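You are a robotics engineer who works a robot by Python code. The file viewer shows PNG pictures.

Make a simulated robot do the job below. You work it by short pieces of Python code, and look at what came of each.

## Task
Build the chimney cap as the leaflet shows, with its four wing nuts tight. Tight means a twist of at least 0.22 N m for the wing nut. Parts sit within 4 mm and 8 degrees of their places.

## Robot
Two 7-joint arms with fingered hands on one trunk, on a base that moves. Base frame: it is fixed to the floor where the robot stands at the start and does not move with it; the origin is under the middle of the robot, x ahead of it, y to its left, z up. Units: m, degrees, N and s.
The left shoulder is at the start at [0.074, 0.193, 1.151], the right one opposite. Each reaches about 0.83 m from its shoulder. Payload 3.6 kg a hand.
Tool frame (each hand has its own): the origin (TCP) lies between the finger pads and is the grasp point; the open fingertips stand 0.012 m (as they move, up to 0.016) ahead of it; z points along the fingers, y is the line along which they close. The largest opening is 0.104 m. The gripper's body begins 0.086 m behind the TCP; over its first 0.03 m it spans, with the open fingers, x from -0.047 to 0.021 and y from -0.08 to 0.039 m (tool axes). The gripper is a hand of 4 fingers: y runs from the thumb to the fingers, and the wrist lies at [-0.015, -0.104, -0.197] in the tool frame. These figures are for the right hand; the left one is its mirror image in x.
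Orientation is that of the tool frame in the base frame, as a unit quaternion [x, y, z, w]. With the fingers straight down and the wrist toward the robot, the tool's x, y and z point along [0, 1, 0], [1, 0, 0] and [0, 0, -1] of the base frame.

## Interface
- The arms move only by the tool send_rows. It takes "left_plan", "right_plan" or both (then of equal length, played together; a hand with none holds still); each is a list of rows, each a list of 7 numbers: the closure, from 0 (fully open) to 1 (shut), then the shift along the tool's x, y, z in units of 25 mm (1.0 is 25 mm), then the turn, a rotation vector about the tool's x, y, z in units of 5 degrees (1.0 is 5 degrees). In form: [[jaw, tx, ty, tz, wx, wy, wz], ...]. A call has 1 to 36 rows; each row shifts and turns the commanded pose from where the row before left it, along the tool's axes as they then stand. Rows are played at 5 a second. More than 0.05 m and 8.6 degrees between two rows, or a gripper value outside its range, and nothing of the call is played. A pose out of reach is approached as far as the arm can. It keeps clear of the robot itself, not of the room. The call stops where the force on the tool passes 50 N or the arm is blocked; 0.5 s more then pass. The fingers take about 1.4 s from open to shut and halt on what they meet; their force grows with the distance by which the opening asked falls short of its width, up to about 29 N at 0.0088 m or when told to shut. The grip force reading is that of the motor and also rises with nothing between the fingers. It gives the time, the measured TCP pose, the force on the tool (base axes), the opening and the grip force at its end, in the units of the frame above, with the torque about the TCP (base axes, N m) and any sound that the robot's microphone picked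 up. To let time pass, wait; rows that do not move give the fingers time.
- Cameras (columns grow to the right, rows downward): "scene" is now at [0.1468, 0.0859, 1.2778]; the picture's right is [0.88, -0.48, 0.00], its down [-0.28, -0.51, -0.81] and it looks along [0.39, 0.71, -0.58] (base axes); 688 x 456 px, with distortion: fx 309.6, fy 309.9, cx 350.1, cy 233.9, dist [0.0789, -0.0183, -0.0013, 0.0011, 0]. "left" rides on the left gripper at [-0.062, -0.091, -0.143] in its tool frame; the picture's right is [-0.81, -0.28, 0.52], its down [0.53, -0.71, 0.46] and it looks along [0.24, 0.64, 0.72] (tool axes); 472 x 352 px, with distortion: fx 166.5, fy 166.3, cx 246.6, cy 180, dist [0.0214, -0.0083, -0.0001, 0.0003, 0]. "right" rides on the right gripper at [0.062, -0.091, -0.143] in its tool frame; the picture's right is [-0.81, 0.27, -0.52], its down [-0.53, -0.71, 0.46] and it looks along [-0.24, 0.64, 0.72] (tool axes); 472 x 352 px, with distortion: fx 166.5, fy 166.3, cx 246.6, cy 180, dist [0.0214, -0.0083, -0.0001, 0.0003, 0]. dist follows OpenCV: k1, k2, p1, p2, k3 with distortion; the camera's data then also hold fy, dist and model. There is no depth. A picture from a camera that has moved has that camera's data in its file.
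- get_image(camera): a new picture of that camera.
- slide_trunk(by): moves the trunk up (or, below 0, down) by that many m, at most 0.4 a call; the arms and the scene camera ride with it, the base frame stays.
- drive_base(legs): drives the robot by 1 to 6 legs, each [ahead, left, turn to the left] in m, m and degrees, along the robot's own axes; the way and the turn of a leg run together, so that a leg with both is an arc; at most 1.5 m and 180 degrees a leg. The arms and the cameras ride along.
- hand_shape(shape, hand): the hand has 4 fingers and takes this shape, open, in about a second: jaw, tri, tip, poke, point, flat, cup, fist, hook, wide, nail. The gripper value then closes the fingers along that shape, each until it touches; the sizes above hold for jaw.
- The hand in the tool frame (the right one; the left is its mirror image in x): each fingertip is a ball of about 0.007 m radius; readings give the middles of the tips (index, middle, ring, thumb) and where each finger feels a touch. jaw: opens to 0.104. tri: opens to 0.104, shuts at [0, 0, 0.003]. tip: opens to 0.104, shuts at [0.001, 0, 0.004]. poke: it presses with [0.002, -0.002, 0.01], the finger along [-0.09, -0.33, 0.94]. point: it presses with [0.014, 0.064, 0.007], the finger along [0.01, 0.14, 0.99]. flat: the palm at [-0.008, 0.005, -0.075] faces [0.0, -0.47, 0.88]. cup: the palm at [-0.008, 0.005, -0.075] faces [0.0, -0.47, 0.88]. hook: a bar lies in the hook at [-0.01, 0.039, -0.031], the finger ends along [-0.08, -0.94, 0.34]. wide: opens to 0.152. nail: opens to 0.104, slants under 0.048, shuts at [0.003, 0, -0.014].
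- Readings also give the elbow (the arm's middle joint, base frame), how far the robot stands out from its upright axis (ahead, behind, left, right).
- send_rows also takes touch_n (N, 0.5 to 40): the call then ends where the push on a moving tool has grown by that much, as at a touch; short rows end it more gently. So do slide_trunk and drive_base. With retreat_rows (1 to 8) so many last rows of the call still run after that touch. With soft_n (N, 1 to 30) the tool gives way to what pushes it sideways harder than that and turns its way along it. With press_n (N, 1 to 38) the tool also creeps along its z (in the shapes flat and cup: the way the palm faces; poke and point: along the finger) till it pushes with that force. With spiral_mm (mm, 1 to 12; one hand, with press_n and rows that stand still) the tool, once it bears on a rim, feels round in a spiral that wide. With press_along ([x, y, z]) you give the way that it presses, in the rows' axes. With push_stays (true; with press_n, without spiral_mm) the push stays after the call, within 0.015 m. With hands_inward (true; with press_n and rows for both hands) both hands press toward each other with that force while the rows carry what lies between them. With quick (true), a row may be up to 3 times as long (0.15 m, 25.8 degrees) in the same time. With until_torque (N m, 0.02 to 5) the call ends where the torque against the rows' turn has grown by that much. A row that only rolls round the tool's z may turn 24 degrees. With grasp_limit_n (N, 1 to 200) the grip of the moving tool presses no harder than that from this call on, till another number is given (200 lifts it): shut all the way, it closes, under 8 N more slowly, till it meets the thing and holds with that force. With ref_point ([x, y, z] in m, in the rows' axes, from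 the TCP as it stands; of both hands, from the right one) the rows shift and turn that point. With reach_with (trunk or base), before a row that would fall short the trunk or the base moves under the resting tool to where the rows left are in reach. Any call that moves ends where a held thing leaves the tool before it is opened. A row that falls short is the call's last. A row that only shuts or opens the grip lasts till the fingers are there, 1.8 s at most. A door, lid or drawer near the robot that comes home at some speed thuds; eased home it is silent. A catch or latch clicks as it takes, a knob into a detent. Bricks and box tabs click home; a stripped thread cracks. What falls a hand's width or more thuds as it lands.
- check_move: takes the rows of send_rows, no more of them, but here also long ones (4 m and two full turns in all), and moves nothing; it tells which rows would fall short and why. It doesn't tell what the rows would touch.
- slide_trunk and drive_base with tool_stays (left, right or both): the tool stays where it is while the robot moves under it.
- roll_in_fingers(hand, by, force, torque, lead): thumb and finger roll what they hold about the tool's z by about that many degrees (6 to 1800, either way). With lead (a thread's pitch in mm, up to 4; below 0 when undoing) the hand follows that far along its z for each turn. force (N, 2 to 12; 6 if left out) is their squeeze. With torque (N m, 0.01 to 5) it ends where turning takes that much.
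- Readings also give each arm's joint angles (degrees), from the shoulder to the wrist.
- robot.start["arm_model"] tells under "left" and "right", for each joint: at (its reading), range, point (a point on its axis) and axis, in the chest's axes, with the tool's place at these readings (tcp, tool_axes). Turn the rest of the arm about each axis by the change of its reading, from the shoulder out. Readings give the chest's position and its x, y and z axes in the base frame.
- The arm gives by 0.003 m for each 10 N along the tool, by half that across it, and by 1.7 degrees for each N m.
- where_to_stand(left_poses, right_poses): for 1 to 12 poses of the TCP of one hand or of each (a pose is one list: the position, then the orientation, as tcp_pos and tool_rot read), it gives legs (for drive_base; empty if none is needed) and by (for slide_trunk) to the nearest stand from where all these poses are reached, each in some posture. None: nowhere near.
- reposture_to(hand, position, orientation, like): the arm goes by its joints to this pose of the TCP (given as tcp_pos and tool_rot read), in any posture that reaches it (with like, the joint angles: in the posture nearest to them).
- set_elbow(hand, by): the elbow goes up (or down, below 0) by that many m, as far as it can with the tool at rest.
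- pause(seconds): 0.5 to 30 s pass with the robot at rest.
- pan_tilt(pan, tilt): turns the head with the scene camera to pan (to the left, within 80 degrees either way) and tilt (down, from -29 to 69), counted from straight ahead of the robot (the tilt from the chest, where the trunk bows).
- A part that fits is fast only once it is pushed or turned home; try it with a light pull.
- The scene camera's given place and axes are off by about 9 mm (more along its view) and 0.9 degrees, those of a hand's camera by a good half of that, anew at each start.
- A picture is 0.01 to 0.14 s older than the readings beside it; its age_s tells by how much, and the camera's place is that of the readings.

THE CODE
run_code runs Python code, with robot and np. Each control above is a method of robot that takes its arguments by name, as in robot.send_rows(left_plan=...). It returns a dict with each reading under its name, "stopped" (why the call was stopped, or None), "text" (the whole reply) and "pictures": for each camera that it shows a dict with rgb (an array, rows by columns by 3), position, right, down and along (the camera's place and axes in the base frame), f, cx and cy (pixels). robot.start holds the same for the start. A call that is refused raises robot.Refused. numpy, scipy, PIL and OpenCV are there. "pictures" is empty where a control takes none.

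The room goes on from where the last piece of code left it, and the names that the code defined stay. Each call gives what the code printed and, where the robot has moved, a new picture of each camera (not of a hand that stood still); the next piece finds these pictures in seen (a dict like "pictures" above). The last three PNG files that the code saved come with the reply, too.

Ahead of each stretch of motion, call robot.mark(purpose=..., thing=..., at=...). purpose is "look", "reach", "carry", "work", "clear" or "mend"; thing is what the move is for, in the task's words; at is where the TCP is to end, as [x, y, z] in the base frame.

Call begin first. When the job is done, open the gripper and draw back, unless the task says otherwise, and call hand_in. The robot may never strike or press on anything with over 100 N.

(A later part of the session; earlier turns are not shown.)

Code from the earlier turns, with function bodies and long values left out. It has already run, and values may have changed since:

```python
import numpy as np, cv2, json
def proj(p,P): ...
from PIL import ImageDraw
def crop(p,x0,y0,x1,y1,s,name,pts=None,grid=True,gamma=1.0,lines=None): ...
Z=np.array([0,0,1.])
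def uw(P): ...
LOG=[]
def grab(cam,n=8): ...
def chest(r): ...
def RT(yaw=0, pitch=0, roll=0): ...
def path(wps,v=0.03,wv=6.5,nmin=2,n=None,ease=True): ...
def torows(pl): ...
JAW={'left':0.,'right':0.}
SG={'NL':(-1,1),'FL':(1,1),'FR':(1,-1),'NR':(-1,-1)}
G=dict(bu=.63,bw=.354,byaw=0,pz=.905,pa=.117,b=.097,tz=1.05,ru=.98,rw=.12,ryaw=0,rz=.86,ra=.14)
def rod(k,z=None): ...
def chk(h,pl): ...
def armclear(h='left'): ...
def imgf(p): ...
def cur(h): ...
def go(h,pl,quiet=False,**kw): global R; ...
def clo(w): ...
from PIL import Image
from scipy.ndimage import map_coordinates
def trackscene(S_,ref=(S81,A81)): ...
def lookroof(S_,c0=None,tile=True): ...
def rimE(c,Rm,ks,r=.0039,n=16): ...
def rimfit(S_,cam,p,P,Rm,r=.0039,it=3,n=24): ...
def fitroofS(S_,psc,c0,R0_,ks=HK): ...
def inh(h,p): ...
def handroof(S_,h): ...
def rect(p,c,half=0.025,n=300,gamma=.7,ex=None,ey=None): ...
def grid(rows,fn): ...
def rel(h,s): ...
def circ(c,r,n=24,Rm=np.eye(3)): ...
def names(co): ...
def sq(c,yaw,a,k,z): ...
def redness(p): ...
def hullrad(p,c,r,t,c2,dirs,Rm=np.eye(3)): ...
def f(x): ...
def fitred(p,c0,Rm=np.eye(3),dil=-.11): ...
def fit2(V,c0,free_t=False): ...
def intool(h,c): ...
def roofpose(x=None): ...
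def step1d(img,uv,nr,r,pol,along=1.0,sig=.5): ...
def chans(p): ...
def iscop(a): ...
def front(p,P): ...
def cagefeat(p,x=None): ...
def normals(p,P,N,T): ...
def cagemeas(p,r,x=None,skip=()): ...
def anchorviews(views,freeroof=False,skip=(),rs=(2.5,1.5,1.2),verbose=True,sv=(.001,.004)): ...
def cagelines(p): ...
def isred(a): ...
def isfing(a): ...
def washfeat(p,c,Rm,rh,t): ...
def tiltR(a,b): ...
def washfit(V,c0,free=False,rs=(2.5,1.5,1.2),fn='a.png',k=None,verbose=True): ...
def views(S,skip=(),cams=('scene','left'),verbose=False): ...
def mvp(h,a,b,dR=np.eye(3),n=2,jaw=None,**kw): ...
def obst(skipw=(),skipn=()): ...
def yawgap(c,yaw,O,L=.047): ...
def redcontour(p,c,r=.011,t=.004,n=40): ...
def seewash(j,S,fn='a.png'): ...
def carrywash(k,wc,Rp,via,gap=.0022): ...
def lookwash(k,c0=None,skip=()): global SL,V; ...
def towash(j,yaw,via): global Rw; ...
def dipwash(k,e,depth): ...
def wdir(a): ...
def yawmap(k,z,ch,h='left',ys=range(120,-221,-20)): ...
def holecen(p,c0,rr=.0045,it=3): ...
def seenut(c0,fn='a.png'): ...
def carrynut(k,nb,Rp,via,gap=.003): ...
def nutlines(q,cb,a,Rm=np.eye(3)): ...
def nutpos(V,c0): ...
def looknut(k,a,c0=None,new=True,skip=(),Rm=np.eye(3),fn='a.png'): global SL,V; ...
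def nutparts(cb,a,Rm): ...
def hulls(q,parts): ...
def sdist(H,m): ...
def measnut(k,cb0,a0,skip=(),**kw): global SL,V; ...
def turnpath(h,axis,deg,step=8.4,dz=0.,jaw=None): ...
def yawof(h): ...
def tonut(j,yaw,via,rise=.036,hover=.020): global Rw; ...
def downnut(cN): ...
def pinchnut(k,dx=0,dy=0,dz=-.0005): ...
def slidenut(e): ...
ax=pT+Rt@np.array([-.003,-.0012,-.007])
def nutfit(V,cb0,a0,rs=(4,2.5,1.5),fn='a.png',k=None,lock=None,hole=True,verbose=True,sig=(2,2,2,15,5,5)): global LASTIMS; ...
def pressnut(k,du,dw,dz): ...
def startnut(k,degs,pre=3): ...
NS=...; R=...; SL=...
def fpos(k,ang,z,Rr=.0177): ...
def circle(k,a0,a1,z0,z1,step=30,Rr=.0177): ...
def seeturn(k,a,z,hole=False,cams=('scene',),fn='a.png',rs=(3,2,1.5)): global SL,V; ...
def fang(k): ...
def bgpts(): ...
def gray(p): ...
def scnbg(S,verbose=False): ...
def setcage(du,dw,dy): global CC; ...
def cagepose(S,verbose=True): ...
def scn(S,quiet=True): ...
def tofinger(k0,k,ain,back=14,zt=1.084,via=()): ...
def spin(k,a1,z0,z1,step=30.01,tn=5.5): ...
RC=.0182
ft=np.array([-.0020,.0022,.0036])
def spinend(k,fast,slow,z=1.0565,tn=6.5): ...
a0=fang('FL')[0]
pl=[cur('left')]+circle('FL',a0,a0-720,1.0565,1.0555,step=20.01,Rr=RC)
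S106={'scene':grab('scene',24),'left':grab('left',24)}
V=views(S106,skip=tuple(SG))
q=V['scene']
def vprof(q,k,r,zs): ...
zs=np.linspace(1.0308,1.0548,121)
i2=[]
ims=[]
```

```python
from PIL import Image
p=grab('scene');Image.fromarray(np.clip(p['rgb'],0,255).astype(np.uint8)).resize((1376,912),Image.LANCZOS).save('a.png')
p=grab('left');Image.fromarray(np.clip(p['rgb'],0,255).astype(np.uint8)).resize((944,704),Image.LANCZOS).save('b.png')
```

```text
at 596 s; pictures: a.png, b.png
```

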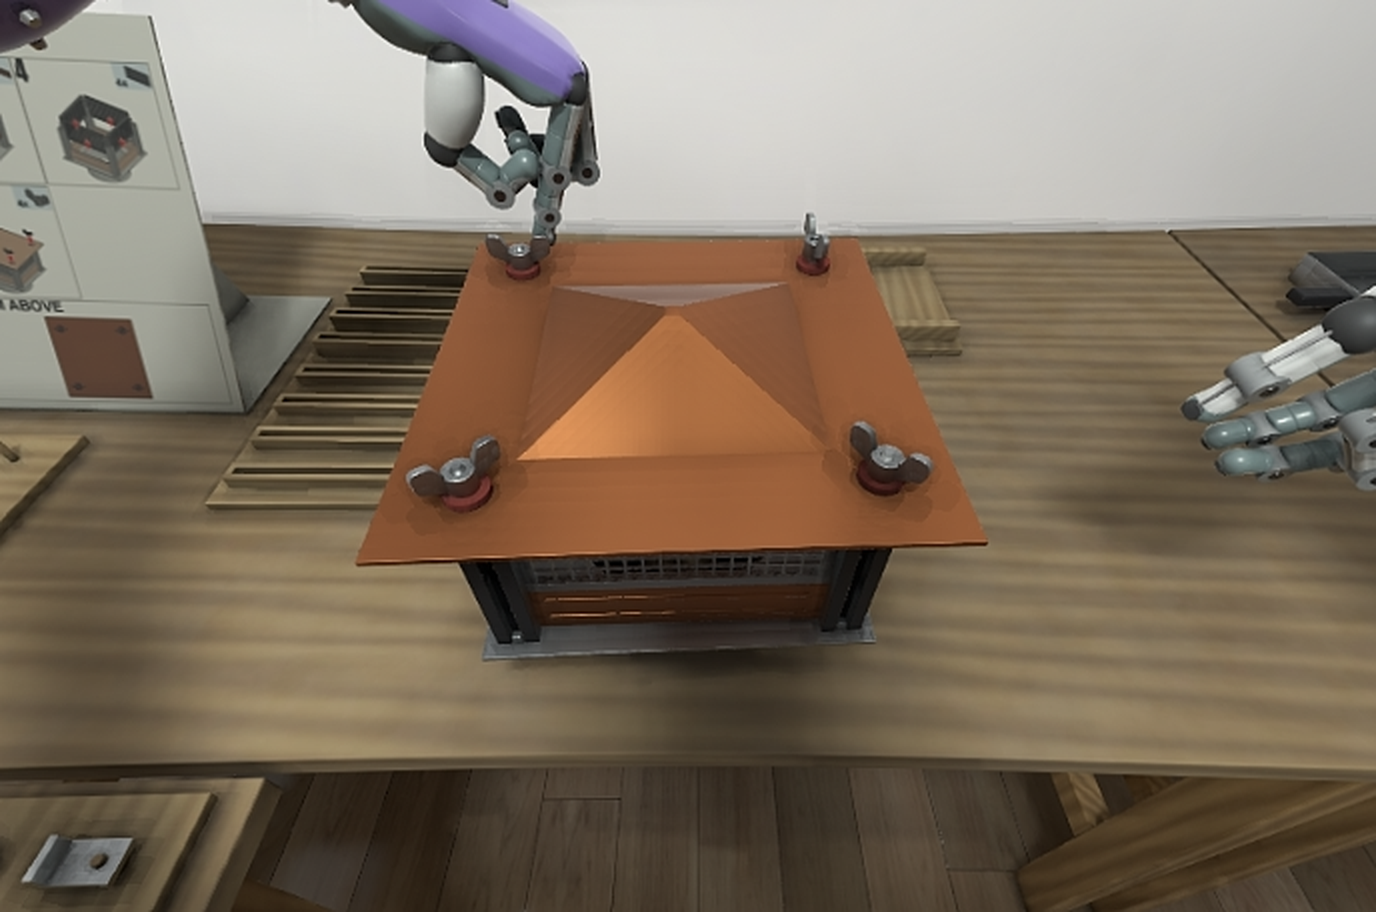

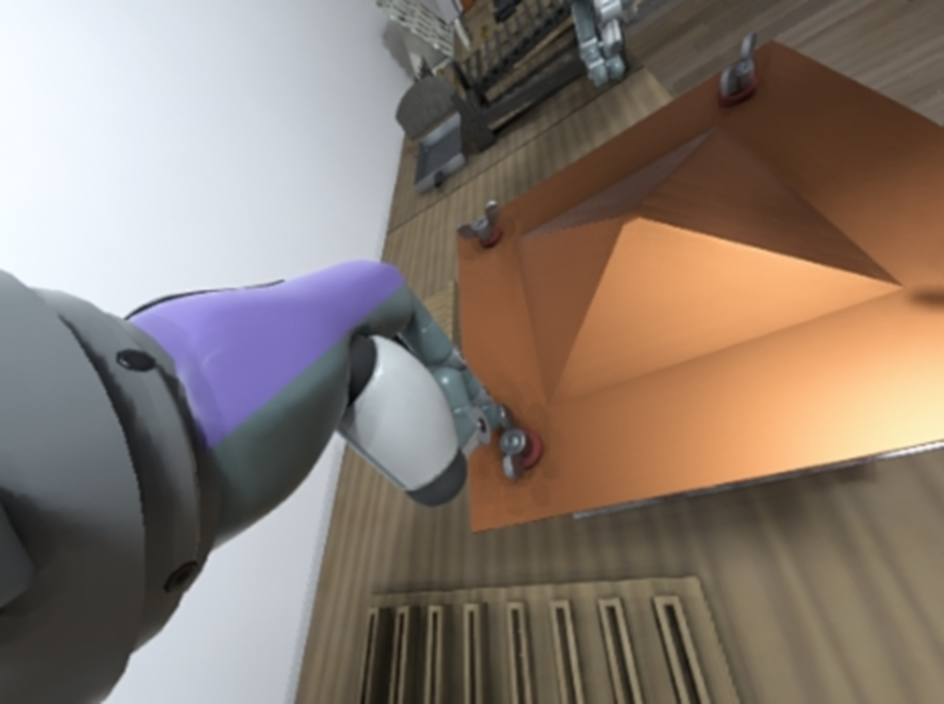

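```python
spin('FL',420,1.0565,1.056,step=12.01,tn=6.5)
print(seeturn('FL',fang('FL')[0]-31,1.043))
```

```text
t=596.9 stop=stopped in row 3 (left hand): the force on the tool changed by as much as was asked; the commanded pose now lies on the row's line, as far along as the tool got left uw=[0.7178 0.4392 1.0606] F(uwz)=[1.2 0.8 0.6] T=[-0.02  0.03  0.02] w=0.0 ff=0.0 q=[124.6, 41.5, -79.6, 81.7, 112.2, -73.3, -33.6]
    left_touch: [[-0.008, 0.0004, 0.0008], -, -, -]
[[-0.0014, 0.0002, 0.002], [0.0081, -0.0039, -0.0465], [0.0248, -0.0069, -0.0548], [-0.0059, -0.0031, -0.0412]] (np.float64(-65.54842197524873), np.float64(0.01918503167685493), np.float64(1.05699979163723))
   scene ['-0.06±0.16(9)', '0.23±0.39(8)', '0.04±0.32(14)'] hole [-5.7   0.08]
   wings at -92.9 tilt [0. 0.] sd [0.05 0.05 0.28 2.13 0.2  0.2 ] underside - rod tip [  0.    -0.01 -10.84]
(np.float64(1.0439137991411551), np.float64(-92.91051285515863))
at 597 s; pictures: scene, a.png
```

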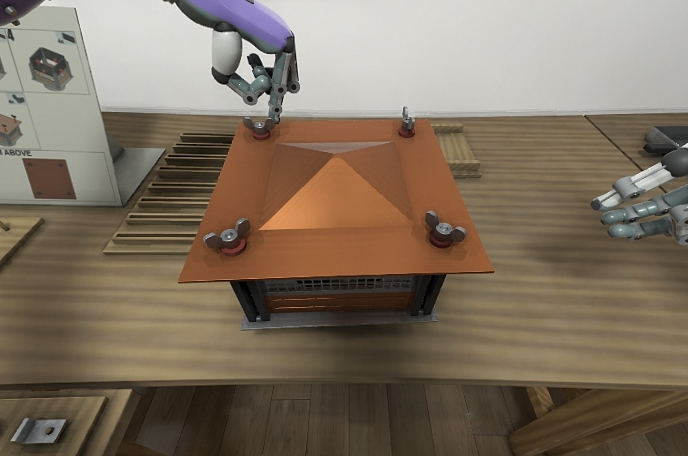

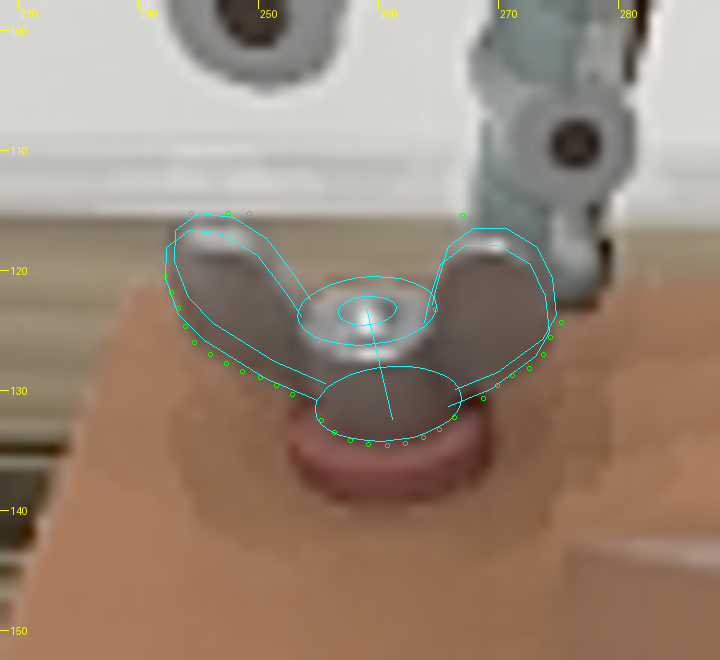

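```python
cagepose(SL,False)
ok=tofinger('FL','FR',72)
if ok:
    print(seeturn('FR',9,1.0465));armclear()
```

```text
cap moved by [-0.15  0.12  0.01] rms 0.09 | in all [-0.   -0.35  0.69]
11 every row is in reach
t=599.5 stop=None left uw=[0.7249 0.2844 1.0603] F(uwz)=[-0.6  0.3  0.5] T=[-0.04  0.04 -0.02] w=0.0 ff=0.1 q=[127.7, 20.1, -83.1, 73.0, 107.7, -66.9, -21.6]
[[-0.0024, -0.0011, 0.0024], [0.0081, -0.0039, -0.0465], [0.0248, -0.0069, -0.0548], [-0.0059, -0.0031, -0.0412]] (np.float64(72.40634662875627), np.float64(0.018500731173921158), np.float64(1.0571895658480885))
   scene ['-0.02±0.53(11)', '0.05±0.14(10)', '0.12±0.42(7)'] hole [-1.    0.56]
   wings at 9.4 tilt [0. 0.] sd [0.05 0.05 0.42 0.87 0.2  0.2 ] underside - rod tip [-0.   -0.02 -9.38]
(np.float64(1.0453704651722333), np.float64(9.41032790756406))
   elbow [0.526 0.601 1.198] wrist [0.713 0.388 1.258] axis-to-rod {'NL': 0.196, 'FL': 0.192, 'FR': 0.238, 'NR': 0.299}
at 600 s; pictures: scene, left, a.png
```

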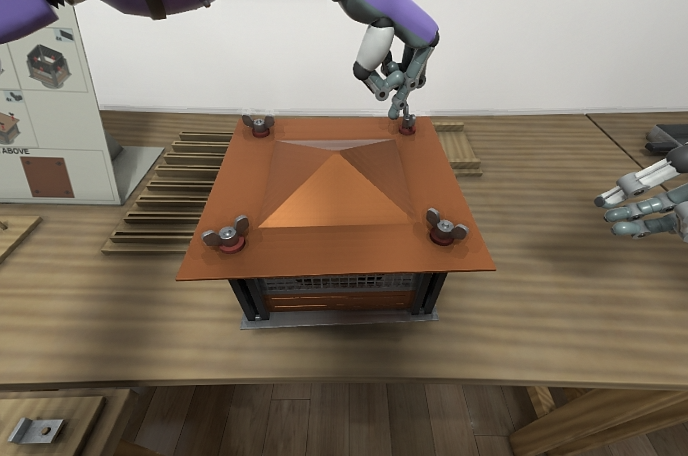

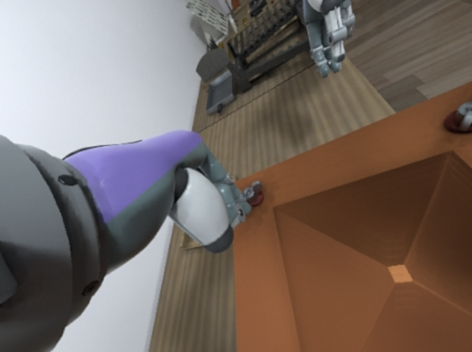

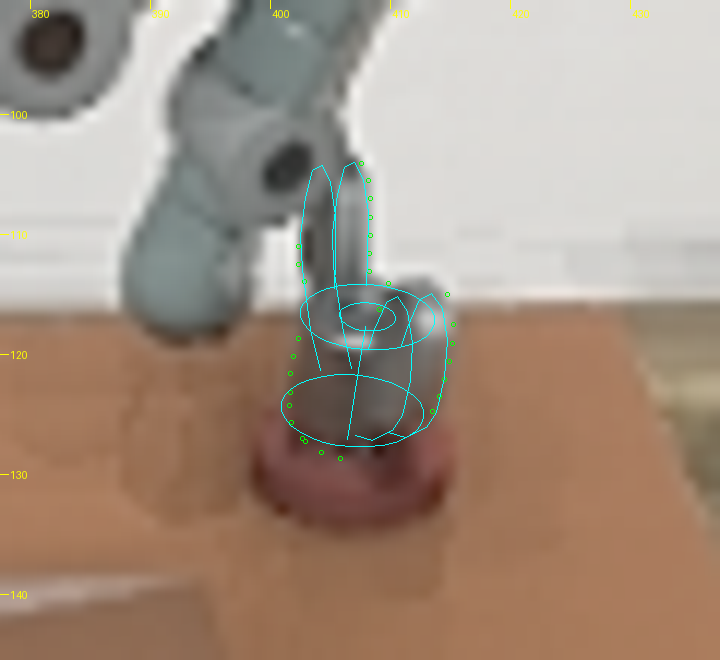

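```python
spin('FR',1080,1.0585,1.057,step=30.01,tn=6.0)
print(seeturn('FR',fang('FR')[0]-30,1.044))
```

```text
t=613.5 stop=None left uw=[0.7245 0.2839 1.0631] F(uwz)=[-1.6  0.6  0.8] T=[-0.02  0.04 -0.05] w=0.0 ff=0.1 q=[127.2, 20.0, -82.4, 72.9, 107.2, -67.4, -21.5]
    left_touch: [[-0.0003, 0.0023, 0.0021], -, -, -]
[[-0.0028, -0.0049, 0.0011], [0.0081, -0.0039, -0.0465], [0.0248, -0.0069, -0.0548], [-0.0059, -0.0031, -0.0412]] (np.float64(72.76428462106828), np.float64(0.017914574725198137), np.float64(1.0579671218942017))
   scene ['0.15±0.28(14)', '0.01±0.39(12)', '-0.07±0.24(17)'] hole [2.76 0.26]
   wings at 61.7 tilt [-0. -0.] sd [0.05 0.05 0.18 1.72 0.2  0.2 ] underside - rod tip [  0.     0.   -10.93]
(np.float64(1.0438265349294111), np.float64(61.69000744625275))
at 614 s; pictures: scene, a.png
```

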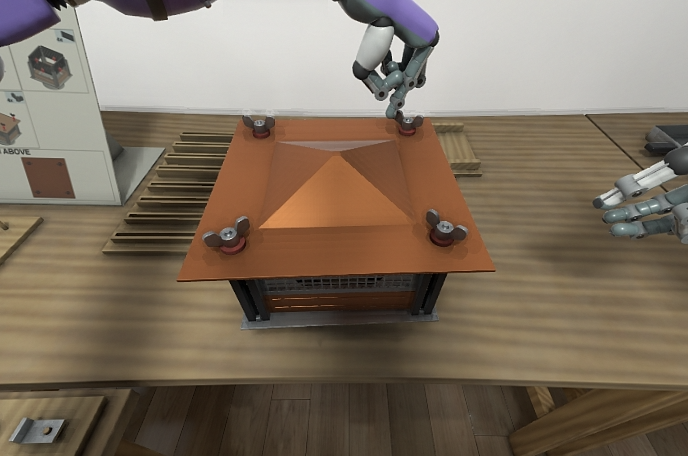

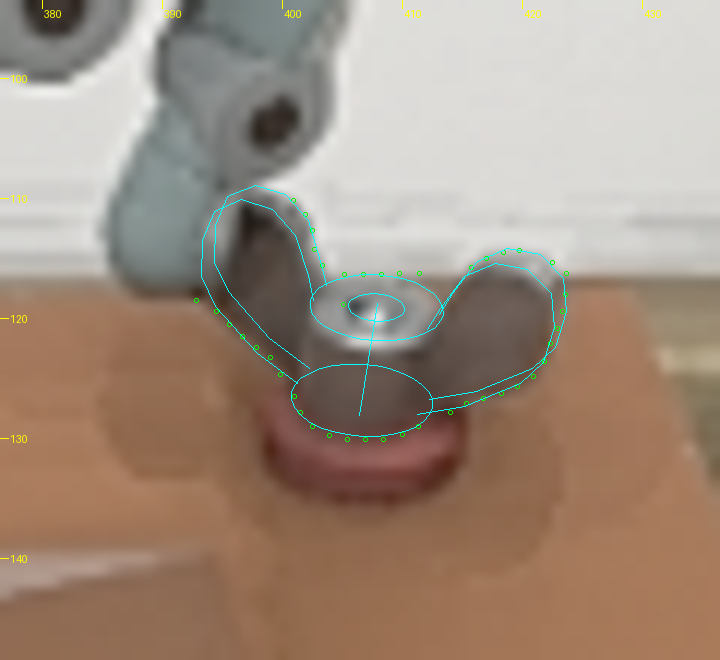

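```python
a0=fang('FR')[0];pl=[cur('left')]+circle('FR',a0,a0-180,1.057,1.0565,step=30.01,Rr=RC)+circle('FR',a0-180,a0-180-420,1.0565,1.056,step=14.01,Rr=RC)
robot.mark(purpose='work',thing='wing nut',at=[float(x) for x in pl[-1][0]]);go('left',pl,touch_n=6.8);print(R['left_fingertips'],fang('FR'))
print(seeturn('FR',fang('FR')[0]-25,1.0432));cagepose(SL,False)
```

```text
t=618.1 stop=stopped in row 15 (left hand): the force on the tool changed by as much as was asked; the commanded pose now lies on the row's line, as far along as the tool got left uw=[0.7008 0.2691 1.0602] F(uwz)=[-0.2 -7.  -1.2] T=[-0.01  0.   -0.02] w=0.0 ff=0.0 q=[126.2, 21.1, -82.2, 79.7, 104.8, -65.4, -16.1]
    left_touch: [[0.0015, -0.0042, 0.0029], -, -, -]
[[-0.0021, -0.0002, 0.003], [0.0081, -0.0039, -0.0465], [0.0248, -0.0069, -0.0548], [-0.0059, -0.0031, -0.0412]] (np.float64(174.17805446035834), np.float64(0.018788757182200095), np.float64(1.056599833763858))
   scene ['-0.02±0.32(4)', '-0.02±0.00(1)', '-'] hole [-4.   -0.47]
   wings at 151.5 tilt [ 0. -0.] sd [0.05 0.05 1.96 2.56 0.2  0.2 ] underside - rod tip [  0.     0.   -11.56]
(np.float64(1.0431941607023676), np.float64(151.5380803157696))
   cap moved by [-0.83  0.47 -0.07] rms 0.07 | in all [-0.83  0.12  0.62]
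at 618 s; pictures: scene, left, a.png
```

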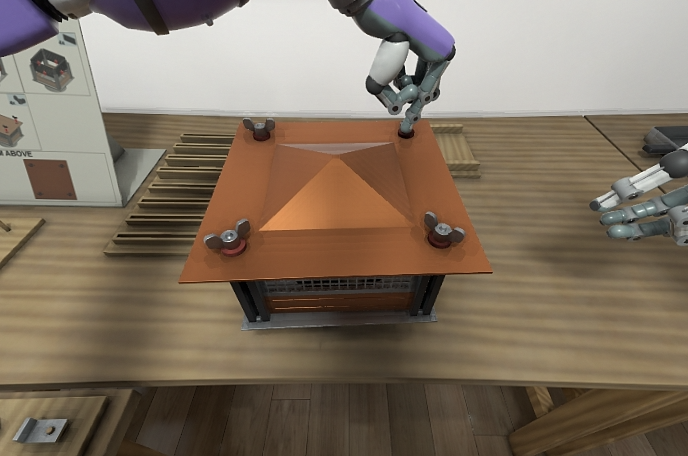

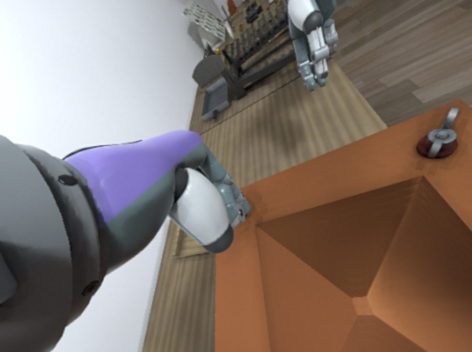

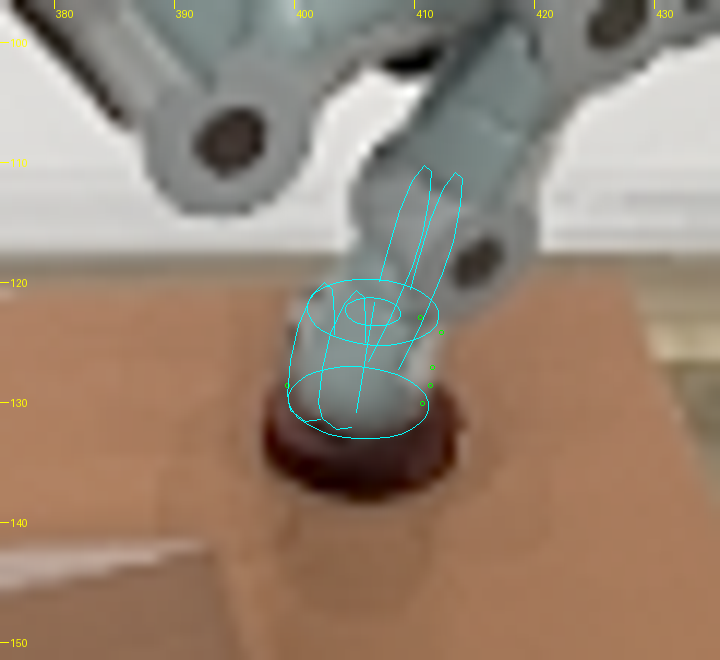

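```python
import re
seenw=set()
for t in LOG:
    for h in('left','right'):
        if h+'_shape: tip' in t:
            w=re.search(h+r'_width: (.*)',t).group(1);f=re.search(h+r'_fingertips: (.*)',t).group(1)
            if (h,w) not in seenw: seenw.add((h,w));print(h,w,f)
print(len(seenw))
ch=chest(R)
for k in SG: yawmap(k,1.055,ch,ys=range(60,-221,-20))
for k in SG: yawmap(k,1.055,ch,h='right',ys=range(220,-61,-20))
print(G['tz'],NS,{k:uw(rod(k)) for k in SG})
```

```text
0
NL 60:5(132,102,-113,158) 40:5(139,91,-113,140) 20:- 0:- -20:- -40:7(143,89,-66,42) -60:7(137,104,-58,11) -80:7(130,119,-59,-19) -100:8(122,130,-67,-43) -120:10(115,136,-78,-61) -140:13(109,140,-87,-79) -160:13(104,141,-97,-94) -180:13(102,138,-109,-105) -200:10(103,136,-113,-122) -220:8(106,133,-115,-140)
FL 60:12(93,72,-115,120) 40:13(101,67,-106,104) 20:15(107,66,-94,86) 0:13(109,69,-82,66) -20:13(107,79,-66,43) -40:14(101,93,-61,14) -60:15(93,112,-60,-17) -80:14(82,126,-68,-45) -100:15(69,133,-82,-68) -120:15(55,138,-96,-89) -140:9(41,137,-111,-110) -160:- -180:- -200:- -220:-
FR 60:13(56,72,-114,119) 40:18(71,66,-108,108) 20:20(82,66,-98,94) 0:19(89,67,-86,78) -20:19(91,72,-73,58) -40:20(88,82,-64,33) -60:18(82,100,-58,2) -80:17(71,118,-62,-29) -100:18(55,133,-74,-58) -120:23(30,146,-92,-86) -140:- -160:- -180:- -200:- -220:-
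NR 60:7(99,105,-113,160) 40:8(108,93,-113,146) 20:9(116,80,-115,129) 0:11(123,72,-108,110) -20:13(127,71,-95,91) -40:13(128,73,-80,69) -60:14(125,83,-64,44) -80:14(119,96,-61,13) -100:14(111,116,-58,-18) -120:13(102,127,-67,-44) -140:13(92,136,-78,-66) -160:15(84,139,-91,-84) -180:12(77,138,-103,-100) -200:10(73,135,-113,-115) -220:9(72,138,-115,-139)
NL 220:6(62,142,-114,-142) 200:9(64,135,-113,-117) 180:12(70,136,-104,-98) 160:16(78,137,-91,-82) 140:14(88,134,-78,-63) 120:13(98,125,-67,-41) 100:14(107,113,-58,-14) 80:15(115,93,-61,18) 60:14(121,80,-66,47) 40:14(123,71,-83,71) 20:14(122,69,-97,92) 0:11(117,70,-110,110) -20:9(109,81,-113,130) -40:7(100,94,-112,145) -60:7(90,106,-113,159)
FL 220:- 200:- 180:- 160:- 140:- 120:- 100:23(47,132,-74,-56) 80:18(64,117,-61,-27) 60:19(76,99,-57,6) 40:22(82,81,-64,36) 20:21(83,68,-77,59) 0:21(79,63,-89,78) -20:22(71,65,-98,94) -40:15(57,63,-109,105) -60:-
FR 220:- 200:- 180:- 160:- 140:5(19,162,-113,-118) 120:17(46,139,-95,-88) 100:16(63,135,-79,-66) 80:14(77,122,-68,-40) 60:16(88,107,-60,-11) 40:16(97,91,-59,20) 20:16(102,75,-70,48) 0:16(102,68,-81,71) -20:17(99,67,-94,90) -40:15(92,64,-109,104) -60:13(82,73,-114,120)
NR 220:9(98,135,-113,-142) 200:11(96,136,-113,-121) 180:12(96,137,-108,-104) 160:14(99,141,-96,-92) 140:12(104,139,-86,-76) 120:12(111,134,-76,-58) 100:11(119,128,-64,-39) 80:10(127,115,-57,-13) 60:8(134,99,-58,19) 40:9(140,84,-68,49) 20:10(143,77,-86,75) 0:9(143,76,-102,98) -20:7(139,81,-110,121) -40:7(132,90,-115,141) -60:6(125,101,-114,158)
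1.0547539010290996 {'NR': [np.float64(1.043096967594621), np.float64(47.45727665649185)], 'NL': [np.float64(1.0428233742823394), np.float64(131.7110661766481)], 'FL': [np.float64(1.0439137991411551), np.float64(-92.91051285515863)], 'FR': [np.float64(1.0431941607023676), np.float64(151.5380803157696)]} {'NL': array([0.5179, 0.445 , 1.0548]), 'FL': array([0.7076, 0.4545, 1.0548]), 'FR': array([0.7172, 0.2649, 1.0548]), 'NR': array([0.5275, 0.2553, 1.0548])}
at 618 s; pictures: none, as the robot has not moved
```

```python
k='FR';a0=fang(k)[0];p0,R0,_=cur('left')
pb=fpos(k,a0+16,p0[2]-ft[2]+.003,RC+.002);pu=np.r_[pb[:2],1.080]
hov=rod(k,1.098)
pl=path([(p0,R0,0),(pb,R0,0),(pu,RT(-72),0),(hov,RT(-20),0)],v=.024,wv=7.5)
r=chk('left',pl);print(len(pl))
if 'every row is in reach' in r['text']:
    robot.mark(purpose='reach',thing='wing nut',at=[float(x) for x in rod(k,1.056)])
    go('left',pl)
    R=robot.hand_shape(shape='tip',hand='left');JAW['left']=0.;LOG.append(R['text']);print(R['left_fingertips'],R['left_width'])
    pl=path([cur('left'),(rod(k,1.082),RT(22),clo(.030))],v=.02,wv=7.5)
    go('left',pl);print(R['left_fingertips'],R['left_width']);armclear()
    print(seeturn(k,150,1.0432,cams=('scene','left')))
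```

```text
CHECK: every row is in reach
11
t=620.5 stop=None left uw=[0.7187 0.2693 1.0971] F(uwz)=[-1.1  0.5  0.6] T=[0.03 0.01 0.04] w=0.0 ff=0.1 q=[141.7, 16.9, -94.9, 88.4, 81.5, -70.1, 56.8]
[[0.0001, 0.0546, 0.0026], [0.0081, -0.0039, -0.0465], [0.0248, -0.0069, -0.0548], [-0.0008, -0.0573, 0.0018]] 0.0947
t=623.5 stop=None left uw=[0.7175 0.2671 1.0823] F(uwz)=[-0.4  0.1 -0.4] T=[-0.04  0.01  0.03] w=0.0342 ff=4.3 q=[144.7, 3.5, -100.7, 79.8, 80.1, -90.5, 96.9]
[[-0.0017, 0.0178, 0.003], [0.0095, -0.004, -0.0494], [0.0246, -0.0069, -0.0577], [-0.0002, -0.025, 0.0025]] 0.0342
   elbow [0.508 0.511 1.286] wrist [0.614 0.242 1.281] axis-to-rod {'NL': 0.225, 'FL': 0.282, 'FR': 0.249, 'NR': 0.239}
   scene ['0.17±0.51(7)', '-0.10±0.07(5)', '-0.04±0.26(8)'] hole [ 2.24 -0.9 ]
   left ['-0.17±0.11(8)', '0.29±0.34(6)', '0.03±0.23(14)'] hole [0.46 0.18]
   wings at 148.5 tilt [-0.  0.] sd [0.05 0.05 0.38 0.78 0.19 0.2 ] underside - rod tip [  0.01  -0.   -11.11]
(np.float64(1.0436485894357033), np.float64(148.5428582154912))
at 623 s; pictures: scene, left, a.png
```

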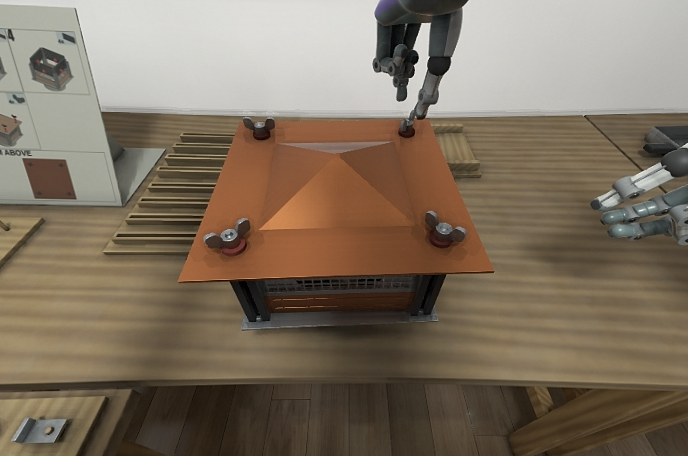

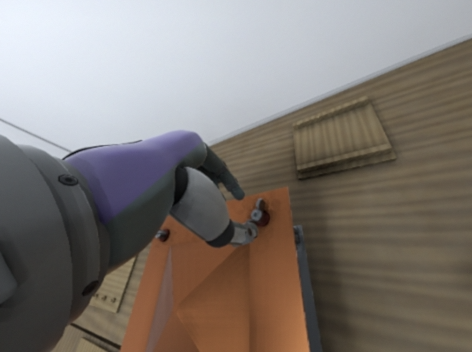

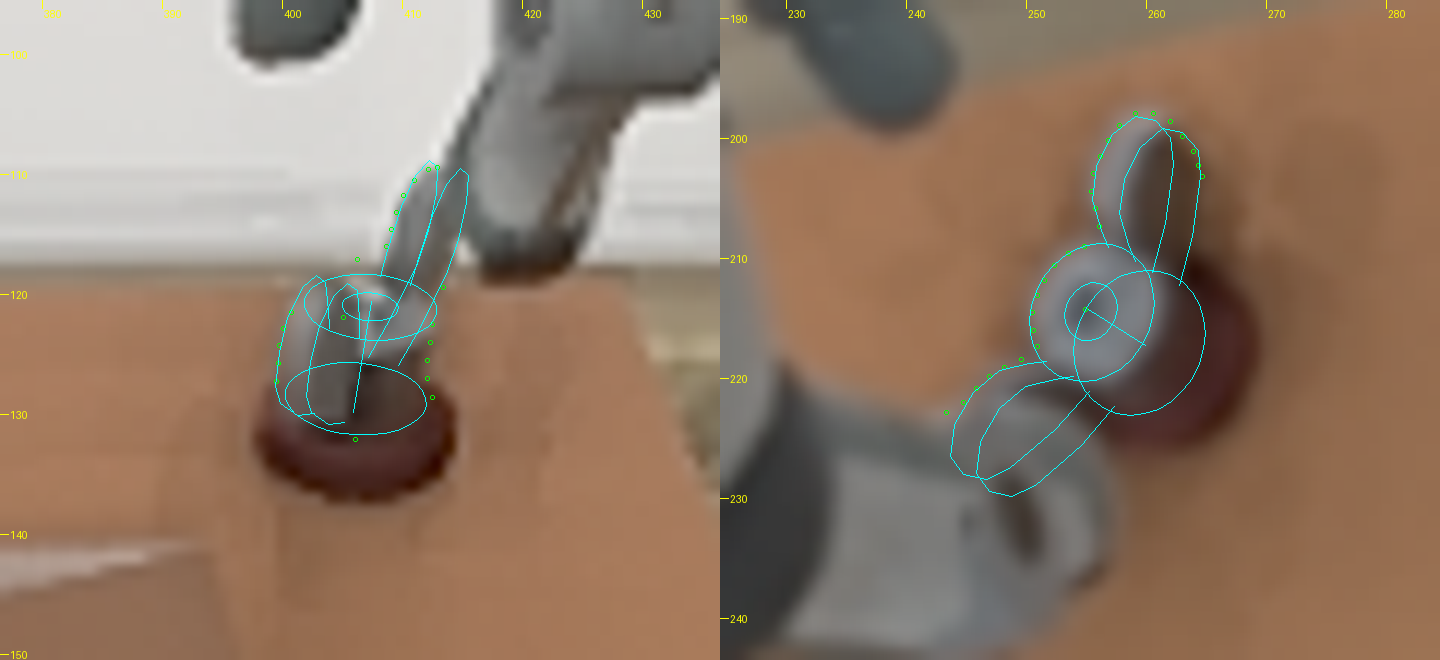

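```python
tc=np.array([-.001,0,.0034])
def pinchpos(k,yaw,zb=1.0509): return rod(k,zb)-RT(yaw)@tc
y=19
pl=path([cur('left'),(pinchpos(k,y,1.062),RT(y),clo(.028)),(pinchpos(k,y),RT(y),clo(.027))],v=.009,n=5)
robot.mark(purpose='reach',thing='wing nut',at=[float(x) for x in pl[-1][0]])
go('left',pl,touch_n=3);print(R['left_fingertips'])
if R['stopped'] is None:
    go('left',[[1,0,0,0,0,0,0]]*2,grasp_limit_n=8);print(R['left_fingertips'])
    SL={c:grab(c,8) for c in('scene','left')}
    crop(SL['left'],190,150,300,260,7,'a.png',gamma=.7);crop(SL['scene'],370,70,450,150,9,'b.png',gamma=.7)
```

```text
t=625.1 stop=None left uw=[0.7145 0.2668 1.0535] F(uwz)=[ 0.7  1.  -0.1] T=[-0.01  0.03 -0.02] w=0.0279 ff=0.1 q=[142.4, 4.6, -102.6, 83.5, 77.7, -87.1, 98.0]
[[0.0, 0.0212, 0.0043], [0.0087, -0.0043, -0.0471], [0.0247, -0.0072, -0.0554], [0.0, -0.0212, 0.0036]]
t=627.0 stop=None left uw=[0.7146 0.2667 1.0548] F(uwz)=[0.2 0.7 0.1] T=[ 0.01 -0.03  0.05] w=0.0108 ff=3.7 q=[142.4, 4.6, -102.6, 83.5, 77.7, -87.1, 98.0]
    left_mean force: [0.05, 0.24, -0.02]
    left_touch: [[-0.0025, 0.0099, 0.0039], -, -, [0.0, -0.0052, 0.0036]]
[[0.001, 0.013, 0.0036], [0.008, -0.0027, -0.0536], [0.0248, -0.0065, -0.0605], [-0.0001, -0.0113, 0.0028]]
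at 627 s; pictures: scene, left, a.png, b.png
```

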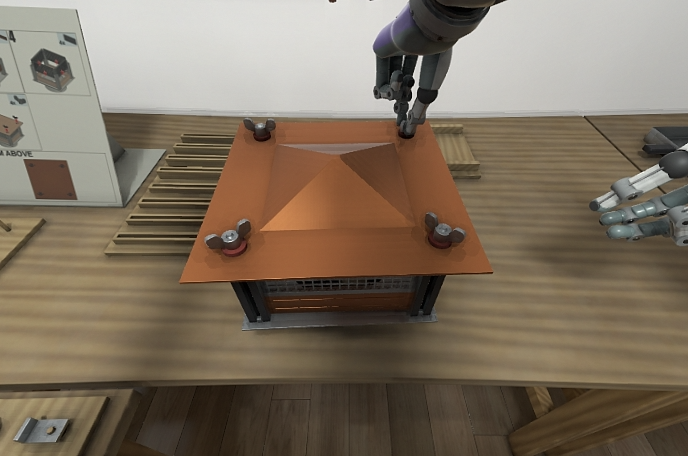

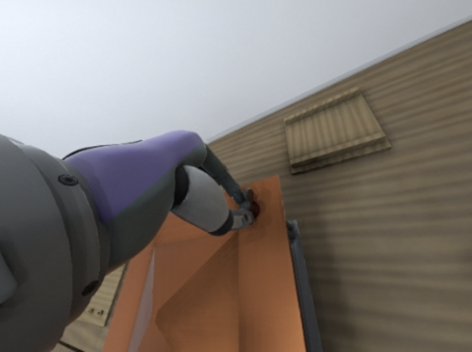

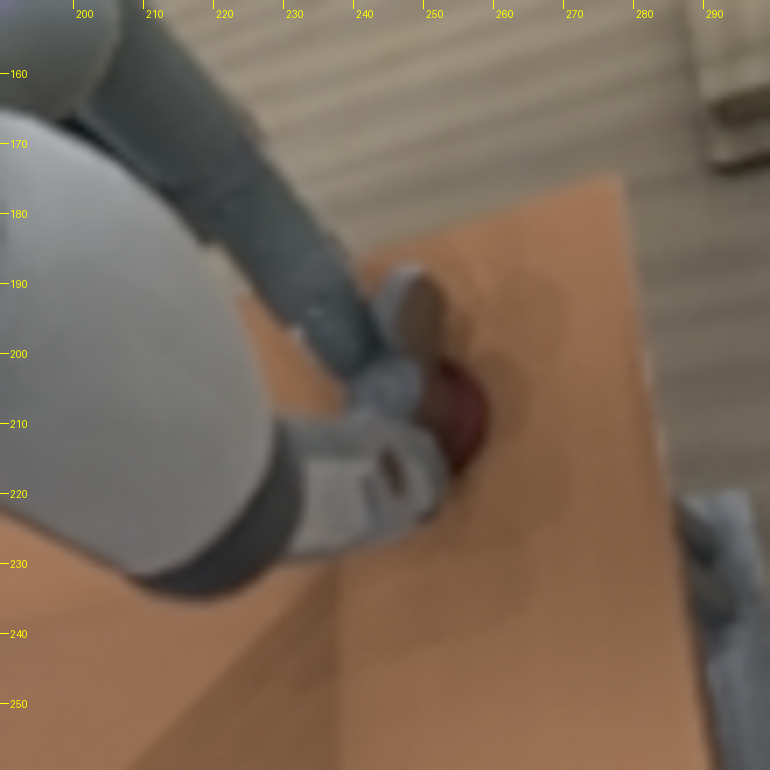

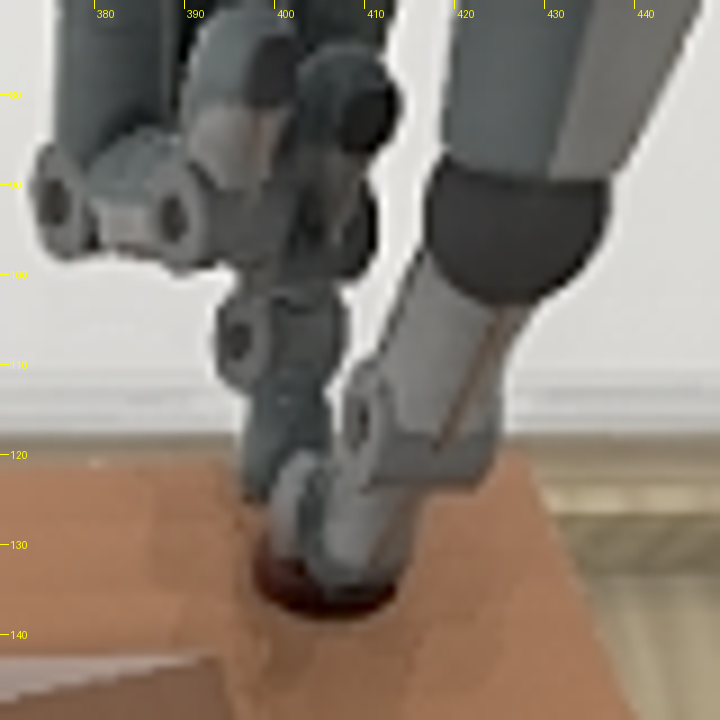

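```python
def axis_now():
    f=np.array(R['left_fingertips']);pT,Rt,_=cur('left');a=pT+Rt@((f[0]+f[3])/2);return a
def tighten(k,deg,tq,step=3.,grip=24,pre=2):
    a=axis_now();a=(a+rod(k,a[2]))/2;y0=yawof('left')
    pl=turnpath('left',a,deg,step=step,jaw=1.)
    r=robot.check_move(left_plan=torows(pl))
    if 'every row is in reach' not in r['text']: print(r['text'][:300]);return
    robot.mark(purpose='work',thing='wing nut',at=[float(x) for x in pl[-1][0]])
    go('left',[[1,0,0,0,0,0,0]]*pre+torows(pl),press_n=3,until_torque=tq,grasp_limit_n=grip)
    print(R['left_fingertips'],'yaw',round(y0,1),'->',round(yawof('left'),1));print(tqaxis(k))
def tqaxis(k,n=12):
    T=[];F=[]
    for i in range(n):
        r=robot.get_image(camera='left')
        if 'left_torque' not in r: return None
        T.append(r['left_torque']);F.append(r['left_ft_force'])
    T=np.mean(T,0);F=np.mean(F,0);p=np.array(r['left_tcp_pos']);return (T+np.cross(p-rod(k,p[2]),F))[2].round(3),uw(F).round(1)
print(tqaxis('FR'))
tighten('FR',90,0.26)
print(R['text'])
```

```text
None
t=637.2 stop=None left uw=[0.7172 0.2658 1.0531] F(uwz)=[ 2.6 -0.1  4.1] T=[-0.02 -0.03  0.21] w=0.0096 ff=24.1 q=[125.4, 19.7, -82.6, 77.5, 101.3, -64.0, -12.2]
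    left_touch: [[-0.0028, 0.0098, 0.0042], -, -, [0.0012, -0.0061, 0.0022]]
[[-0.0005, 0.0127, 0.0034], [0.0076, -0.0028, -0.0584], [0.0254, -0.0038, -0.0646], [0.001, -0.0096, 0.0025]] yaw 19.0 -> -70.2
None
clock: 637.2
left_tcp_pos: [0.5975, 0.4776, 1.0531]
left_tool_rot: [0.945, 0.326, 0.001, 0.002]
left_ft_force: [2.5, 0.7, 4.1]
left_torque: [-0.01, -0.03, 0.21]
left_width: 0.0096
left_finger_force: 24.1
left_shape: tip
left_fingertips: [[-0.0005, 0.0127, 0.0034], [0.0076, -0.0028, -0.0584], [0.0254, -0.0038, -0.0646], [0.001, -0.0096, 0.0025]]
left_touch: [[-0.0028, 0.0098, 0.0042], -, -, [0.0012, -0.0061, 0.0022]]
left_joint angles: [125.4, 19.7, -82.6, 77.5, 101.3, -64.0, -12.2]
left_elbow: [0.3107, 0.7338, 1.1944]
right_tcp_pos: [0.5182, 0.2496, 1.0316]
right_tool_rot: [0.907, 0.175, 0.002, -0.382]
right_ft_force: [0.2, -0.9, -1.3]
right_torque: [0.0, 0.01, 0.02]
right_width: 0.0333
right_finger_force: 0.0
right_shape: tri
right_fingertips: [[0.0082, 0.0227, 0.0042], [-0.008, 0.0228, 0.0038], [-0.0248, -0.0066, -0.0547], [-0.0007, -0.0242, 0.0024]]
right_joint angles: [127.0, 78.6, -82.0, 122.1, 99.7, -91.7, 133.2]
right_elbow: [0.3392, -0.0558, 1.1733]
left joints allow a turn about the tool's z of: [50.0, -150.0]
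trunk travel left (down, up): [-0.39, 0.146]
robot x, y, heading: [0.037, 0.3614, 17.5]
stands out: [0.622, 0.261, 0.34, 0.56]
chest position: [0.0891, 0.3795, 1.1666]
chest axes: [[0.8335, 0.2649, -0.4849], [-0.3028, 0.9531, 0.0001], [0.4621, 0.1468, 0.8746]]
head pan, tilt: [0.0, 47.9]
at 637 s; pictures: scene, left
```

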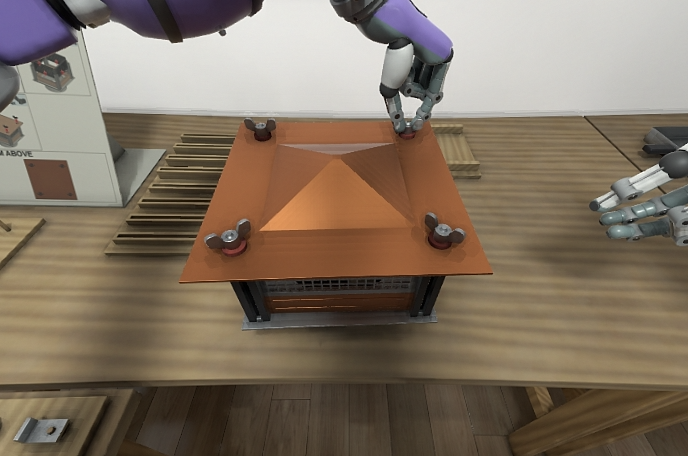

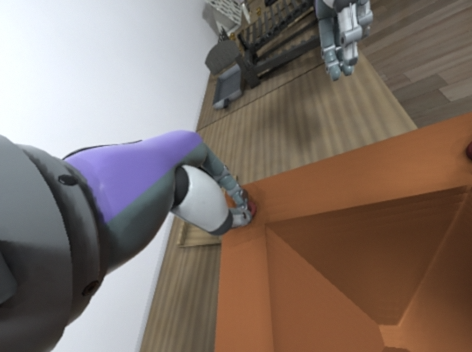

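```python
print(seeturn('FR',65,1.0432,cams=('scene','left')));cagepose(SL,False)
a=axis_now();a=(a+rod(k,a[2]))/2
for d in(40,48,55,62):
    print(d,end='');chk('left',turnpath('left',a,d,step=4,jaw=1.))
```

```text
scene ['0.09±0.15(8)', '0.90±0.17(3)', '0.02±0.33(11)'] hole [ 0.17 -1.03]
   left ['-0.43±0.44(8)', '-', '-0.06±0.33(12)'] hole [-1.63  3.49]
   wings at 76.0 tilt [-0.  0.] sd [0.05 0.05 0.29 1.53 0.2  0.2 ] underside - rod tip [  0.01   0.01 -11.43]
(np.float64(1.0433200287675506), np.float64(76.02029573869906))
   cap moved by [-0.12 -0.23 -0.32] rms 0.05 | in all [-0.95 -0.11  0.31]
40   CHECK: every row is in reach
48   CHECK: every row is in reach
55   CHECK: every row is in reach
62   CHECK: left hand would fall short: row 16 (row 16: the arm is stretched; short by 0.002 m and 4.0 degrees; no clear posture reaches the last pose from here; it does with the base 0.1 m ahead and 0.0 to the left; it does with the tool turned by [10.0, -28.0, 0.0] degrees about the base axes; with reach_with the robot looks for a place f
at 637 s; pictures: scene, a.png
```

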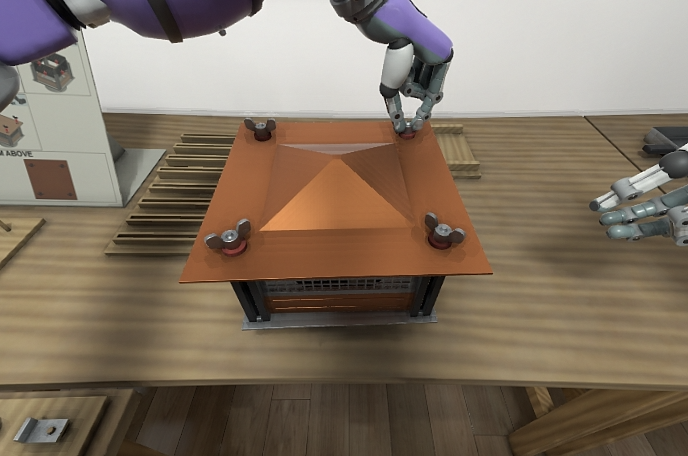

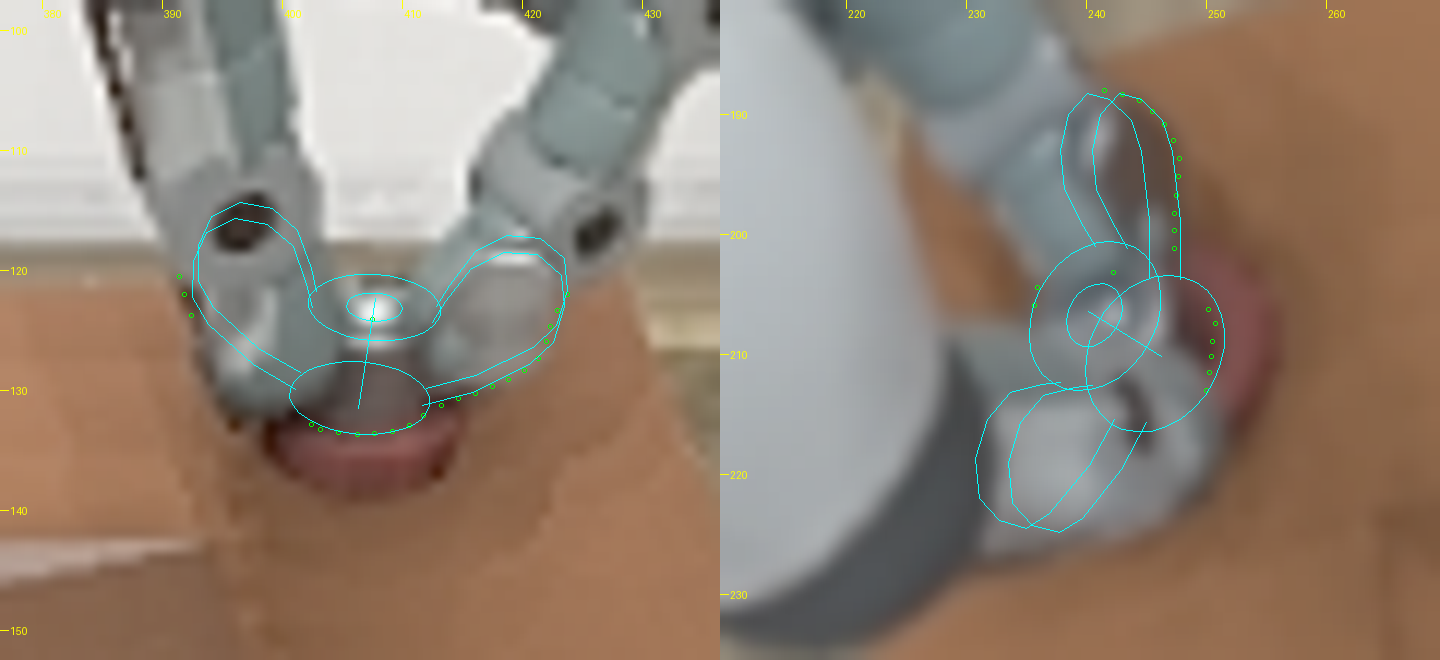

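```python
tighten('FR',52,0.12,step=3.,pre=0)
print(R['text'][:700])
```

```text
t=641.3 stop=stopped in row 15 (left hand): the torque grew by the amount asked; the commanded pose is now the measured one left uw=[0.7193 0.2665 1.0526] F(uwz)=[ 2.3 -1.2  1.4] T=[-0.04 -0.02  0.27] w=0.0096 ff=24.0 q=[122.0, 5.5, -73.0, 46.5, 114.1, -88.5, -63.7]
    left_touch: [[-0.0027, 0.01, 0.0036], -, -, [-0.0006, -0.0053, 0.0018]]
[[-0.0012, 0.0115, 0.0024], [0.0076, -0.0028, -0.0584], [0.0254, -0.0038, -0.0646], [-0.0027, -0.0086, 0.0023]] yaw -70.2 -> -108.5
None
clock: 641.3
left_tcp_pos: [0.5992, 0.4789, 1.0526]
left_tool_rot: [1.0, -0.002, 0.002, 0.003]
left_ft_force: [2.6, -0.4, 1.4]
left_torque: [-0.03, -0.03, 0.27]
left_width: 0.0096
left_finger_force: 24.0
left_shape: tip
left_fingertips: [[-0.0012, 0.0115, 0.0024], [0.0076, -0.0028, -0.0584], [0.0254, -0.0038, -0.0646], [-0.0027, -0.0086, 0.0023]]
left_touch: [[-0.0027, 0.01, 0.0036], -, -, [-0.0006, -0.0053, 0.0018]]
left_joint angles: [122.0, 5.5, -73.0, 46.5, 114.1, -88.5, -63.7]
left_elbow: [0.3443, 0.6659, 1.1815]
right_tcp_pos: [0.5184, 0.2495, 1.0315]
right_tool_rot: [0.907, 0.175, 0.002, -0.382]
right_ft_force: [-0.4, 0.1, 0.5]
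right_torque: [-0.03, 0.03, -0.04]
right_width: 0.0333
ri
at 641 s; pictures: scene, left
```

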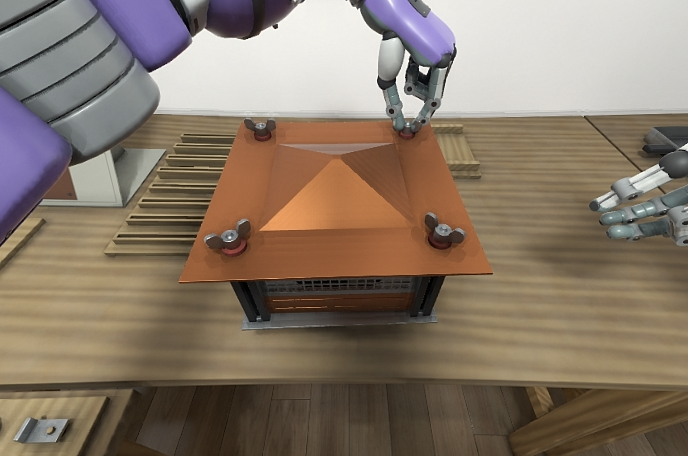

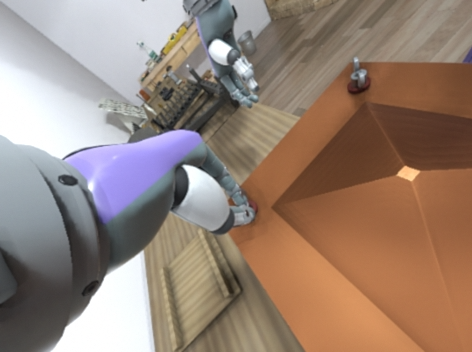

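```python
def tqread(k,n=3):
    global R
    o=[]
    for i in range(n):
        r=robot.pause(seconds=.5);p=np.array(r['left_tcp_pos']);o.append((np.array(r['left_torque'])+np.cross(p-rod(k,p[2]),r['left_ft_force']))[2])
    return np.round(o,3),r
o,r=tqread('FR');print(o);print([l for l in r['text'].split('\n') if 'mean' in l or 'torque' in l])
print(seeturn('FR',45,1.0432,cams=('scene','left')));cagepose(SL,False);armclear()
```

```text
[0.305 0.278 0.301]
['left_mean force: [2.96, -0.47, 1.19]', 'left_torque: [0.04, -0.03, 0.31]', 'right_mean force: [0.02, 0.2, 0.06]', 'right_torque: [0.01, -0.01, -0.01]']
   scene ['-0.27±0.12(8)', '-', '0.23±0.56(9)'] hole [-0.29 -0.31]
   left ['-0.84±0.46(3)', '0.91±0.27(4)', '0.04±0.22(7)'] hole [-2.31  3.78]
   wings at 52.7 tilt [-0.  0.] sd [0.05 0.05 0.41 1.47 0.2  0.2 ] underside - rod tip [  0.01   0.   -12.  ]
(np.float64(1.042750058157724), np.float64(52.671185459529006))
   cap moved by [-0.12  0.19  0.  ] rms 0.11 | in all [-1.07  0.08  0.31]
   elbow [0.536 0.523 1.182] wrist [0.767 0.361 1.249] axis-to-rod {'NL': 0.147, 'FL': 0.171, 'FR': 0.221, 'NR': 0.274}
at 643 s; pictures: scene, a.png
```

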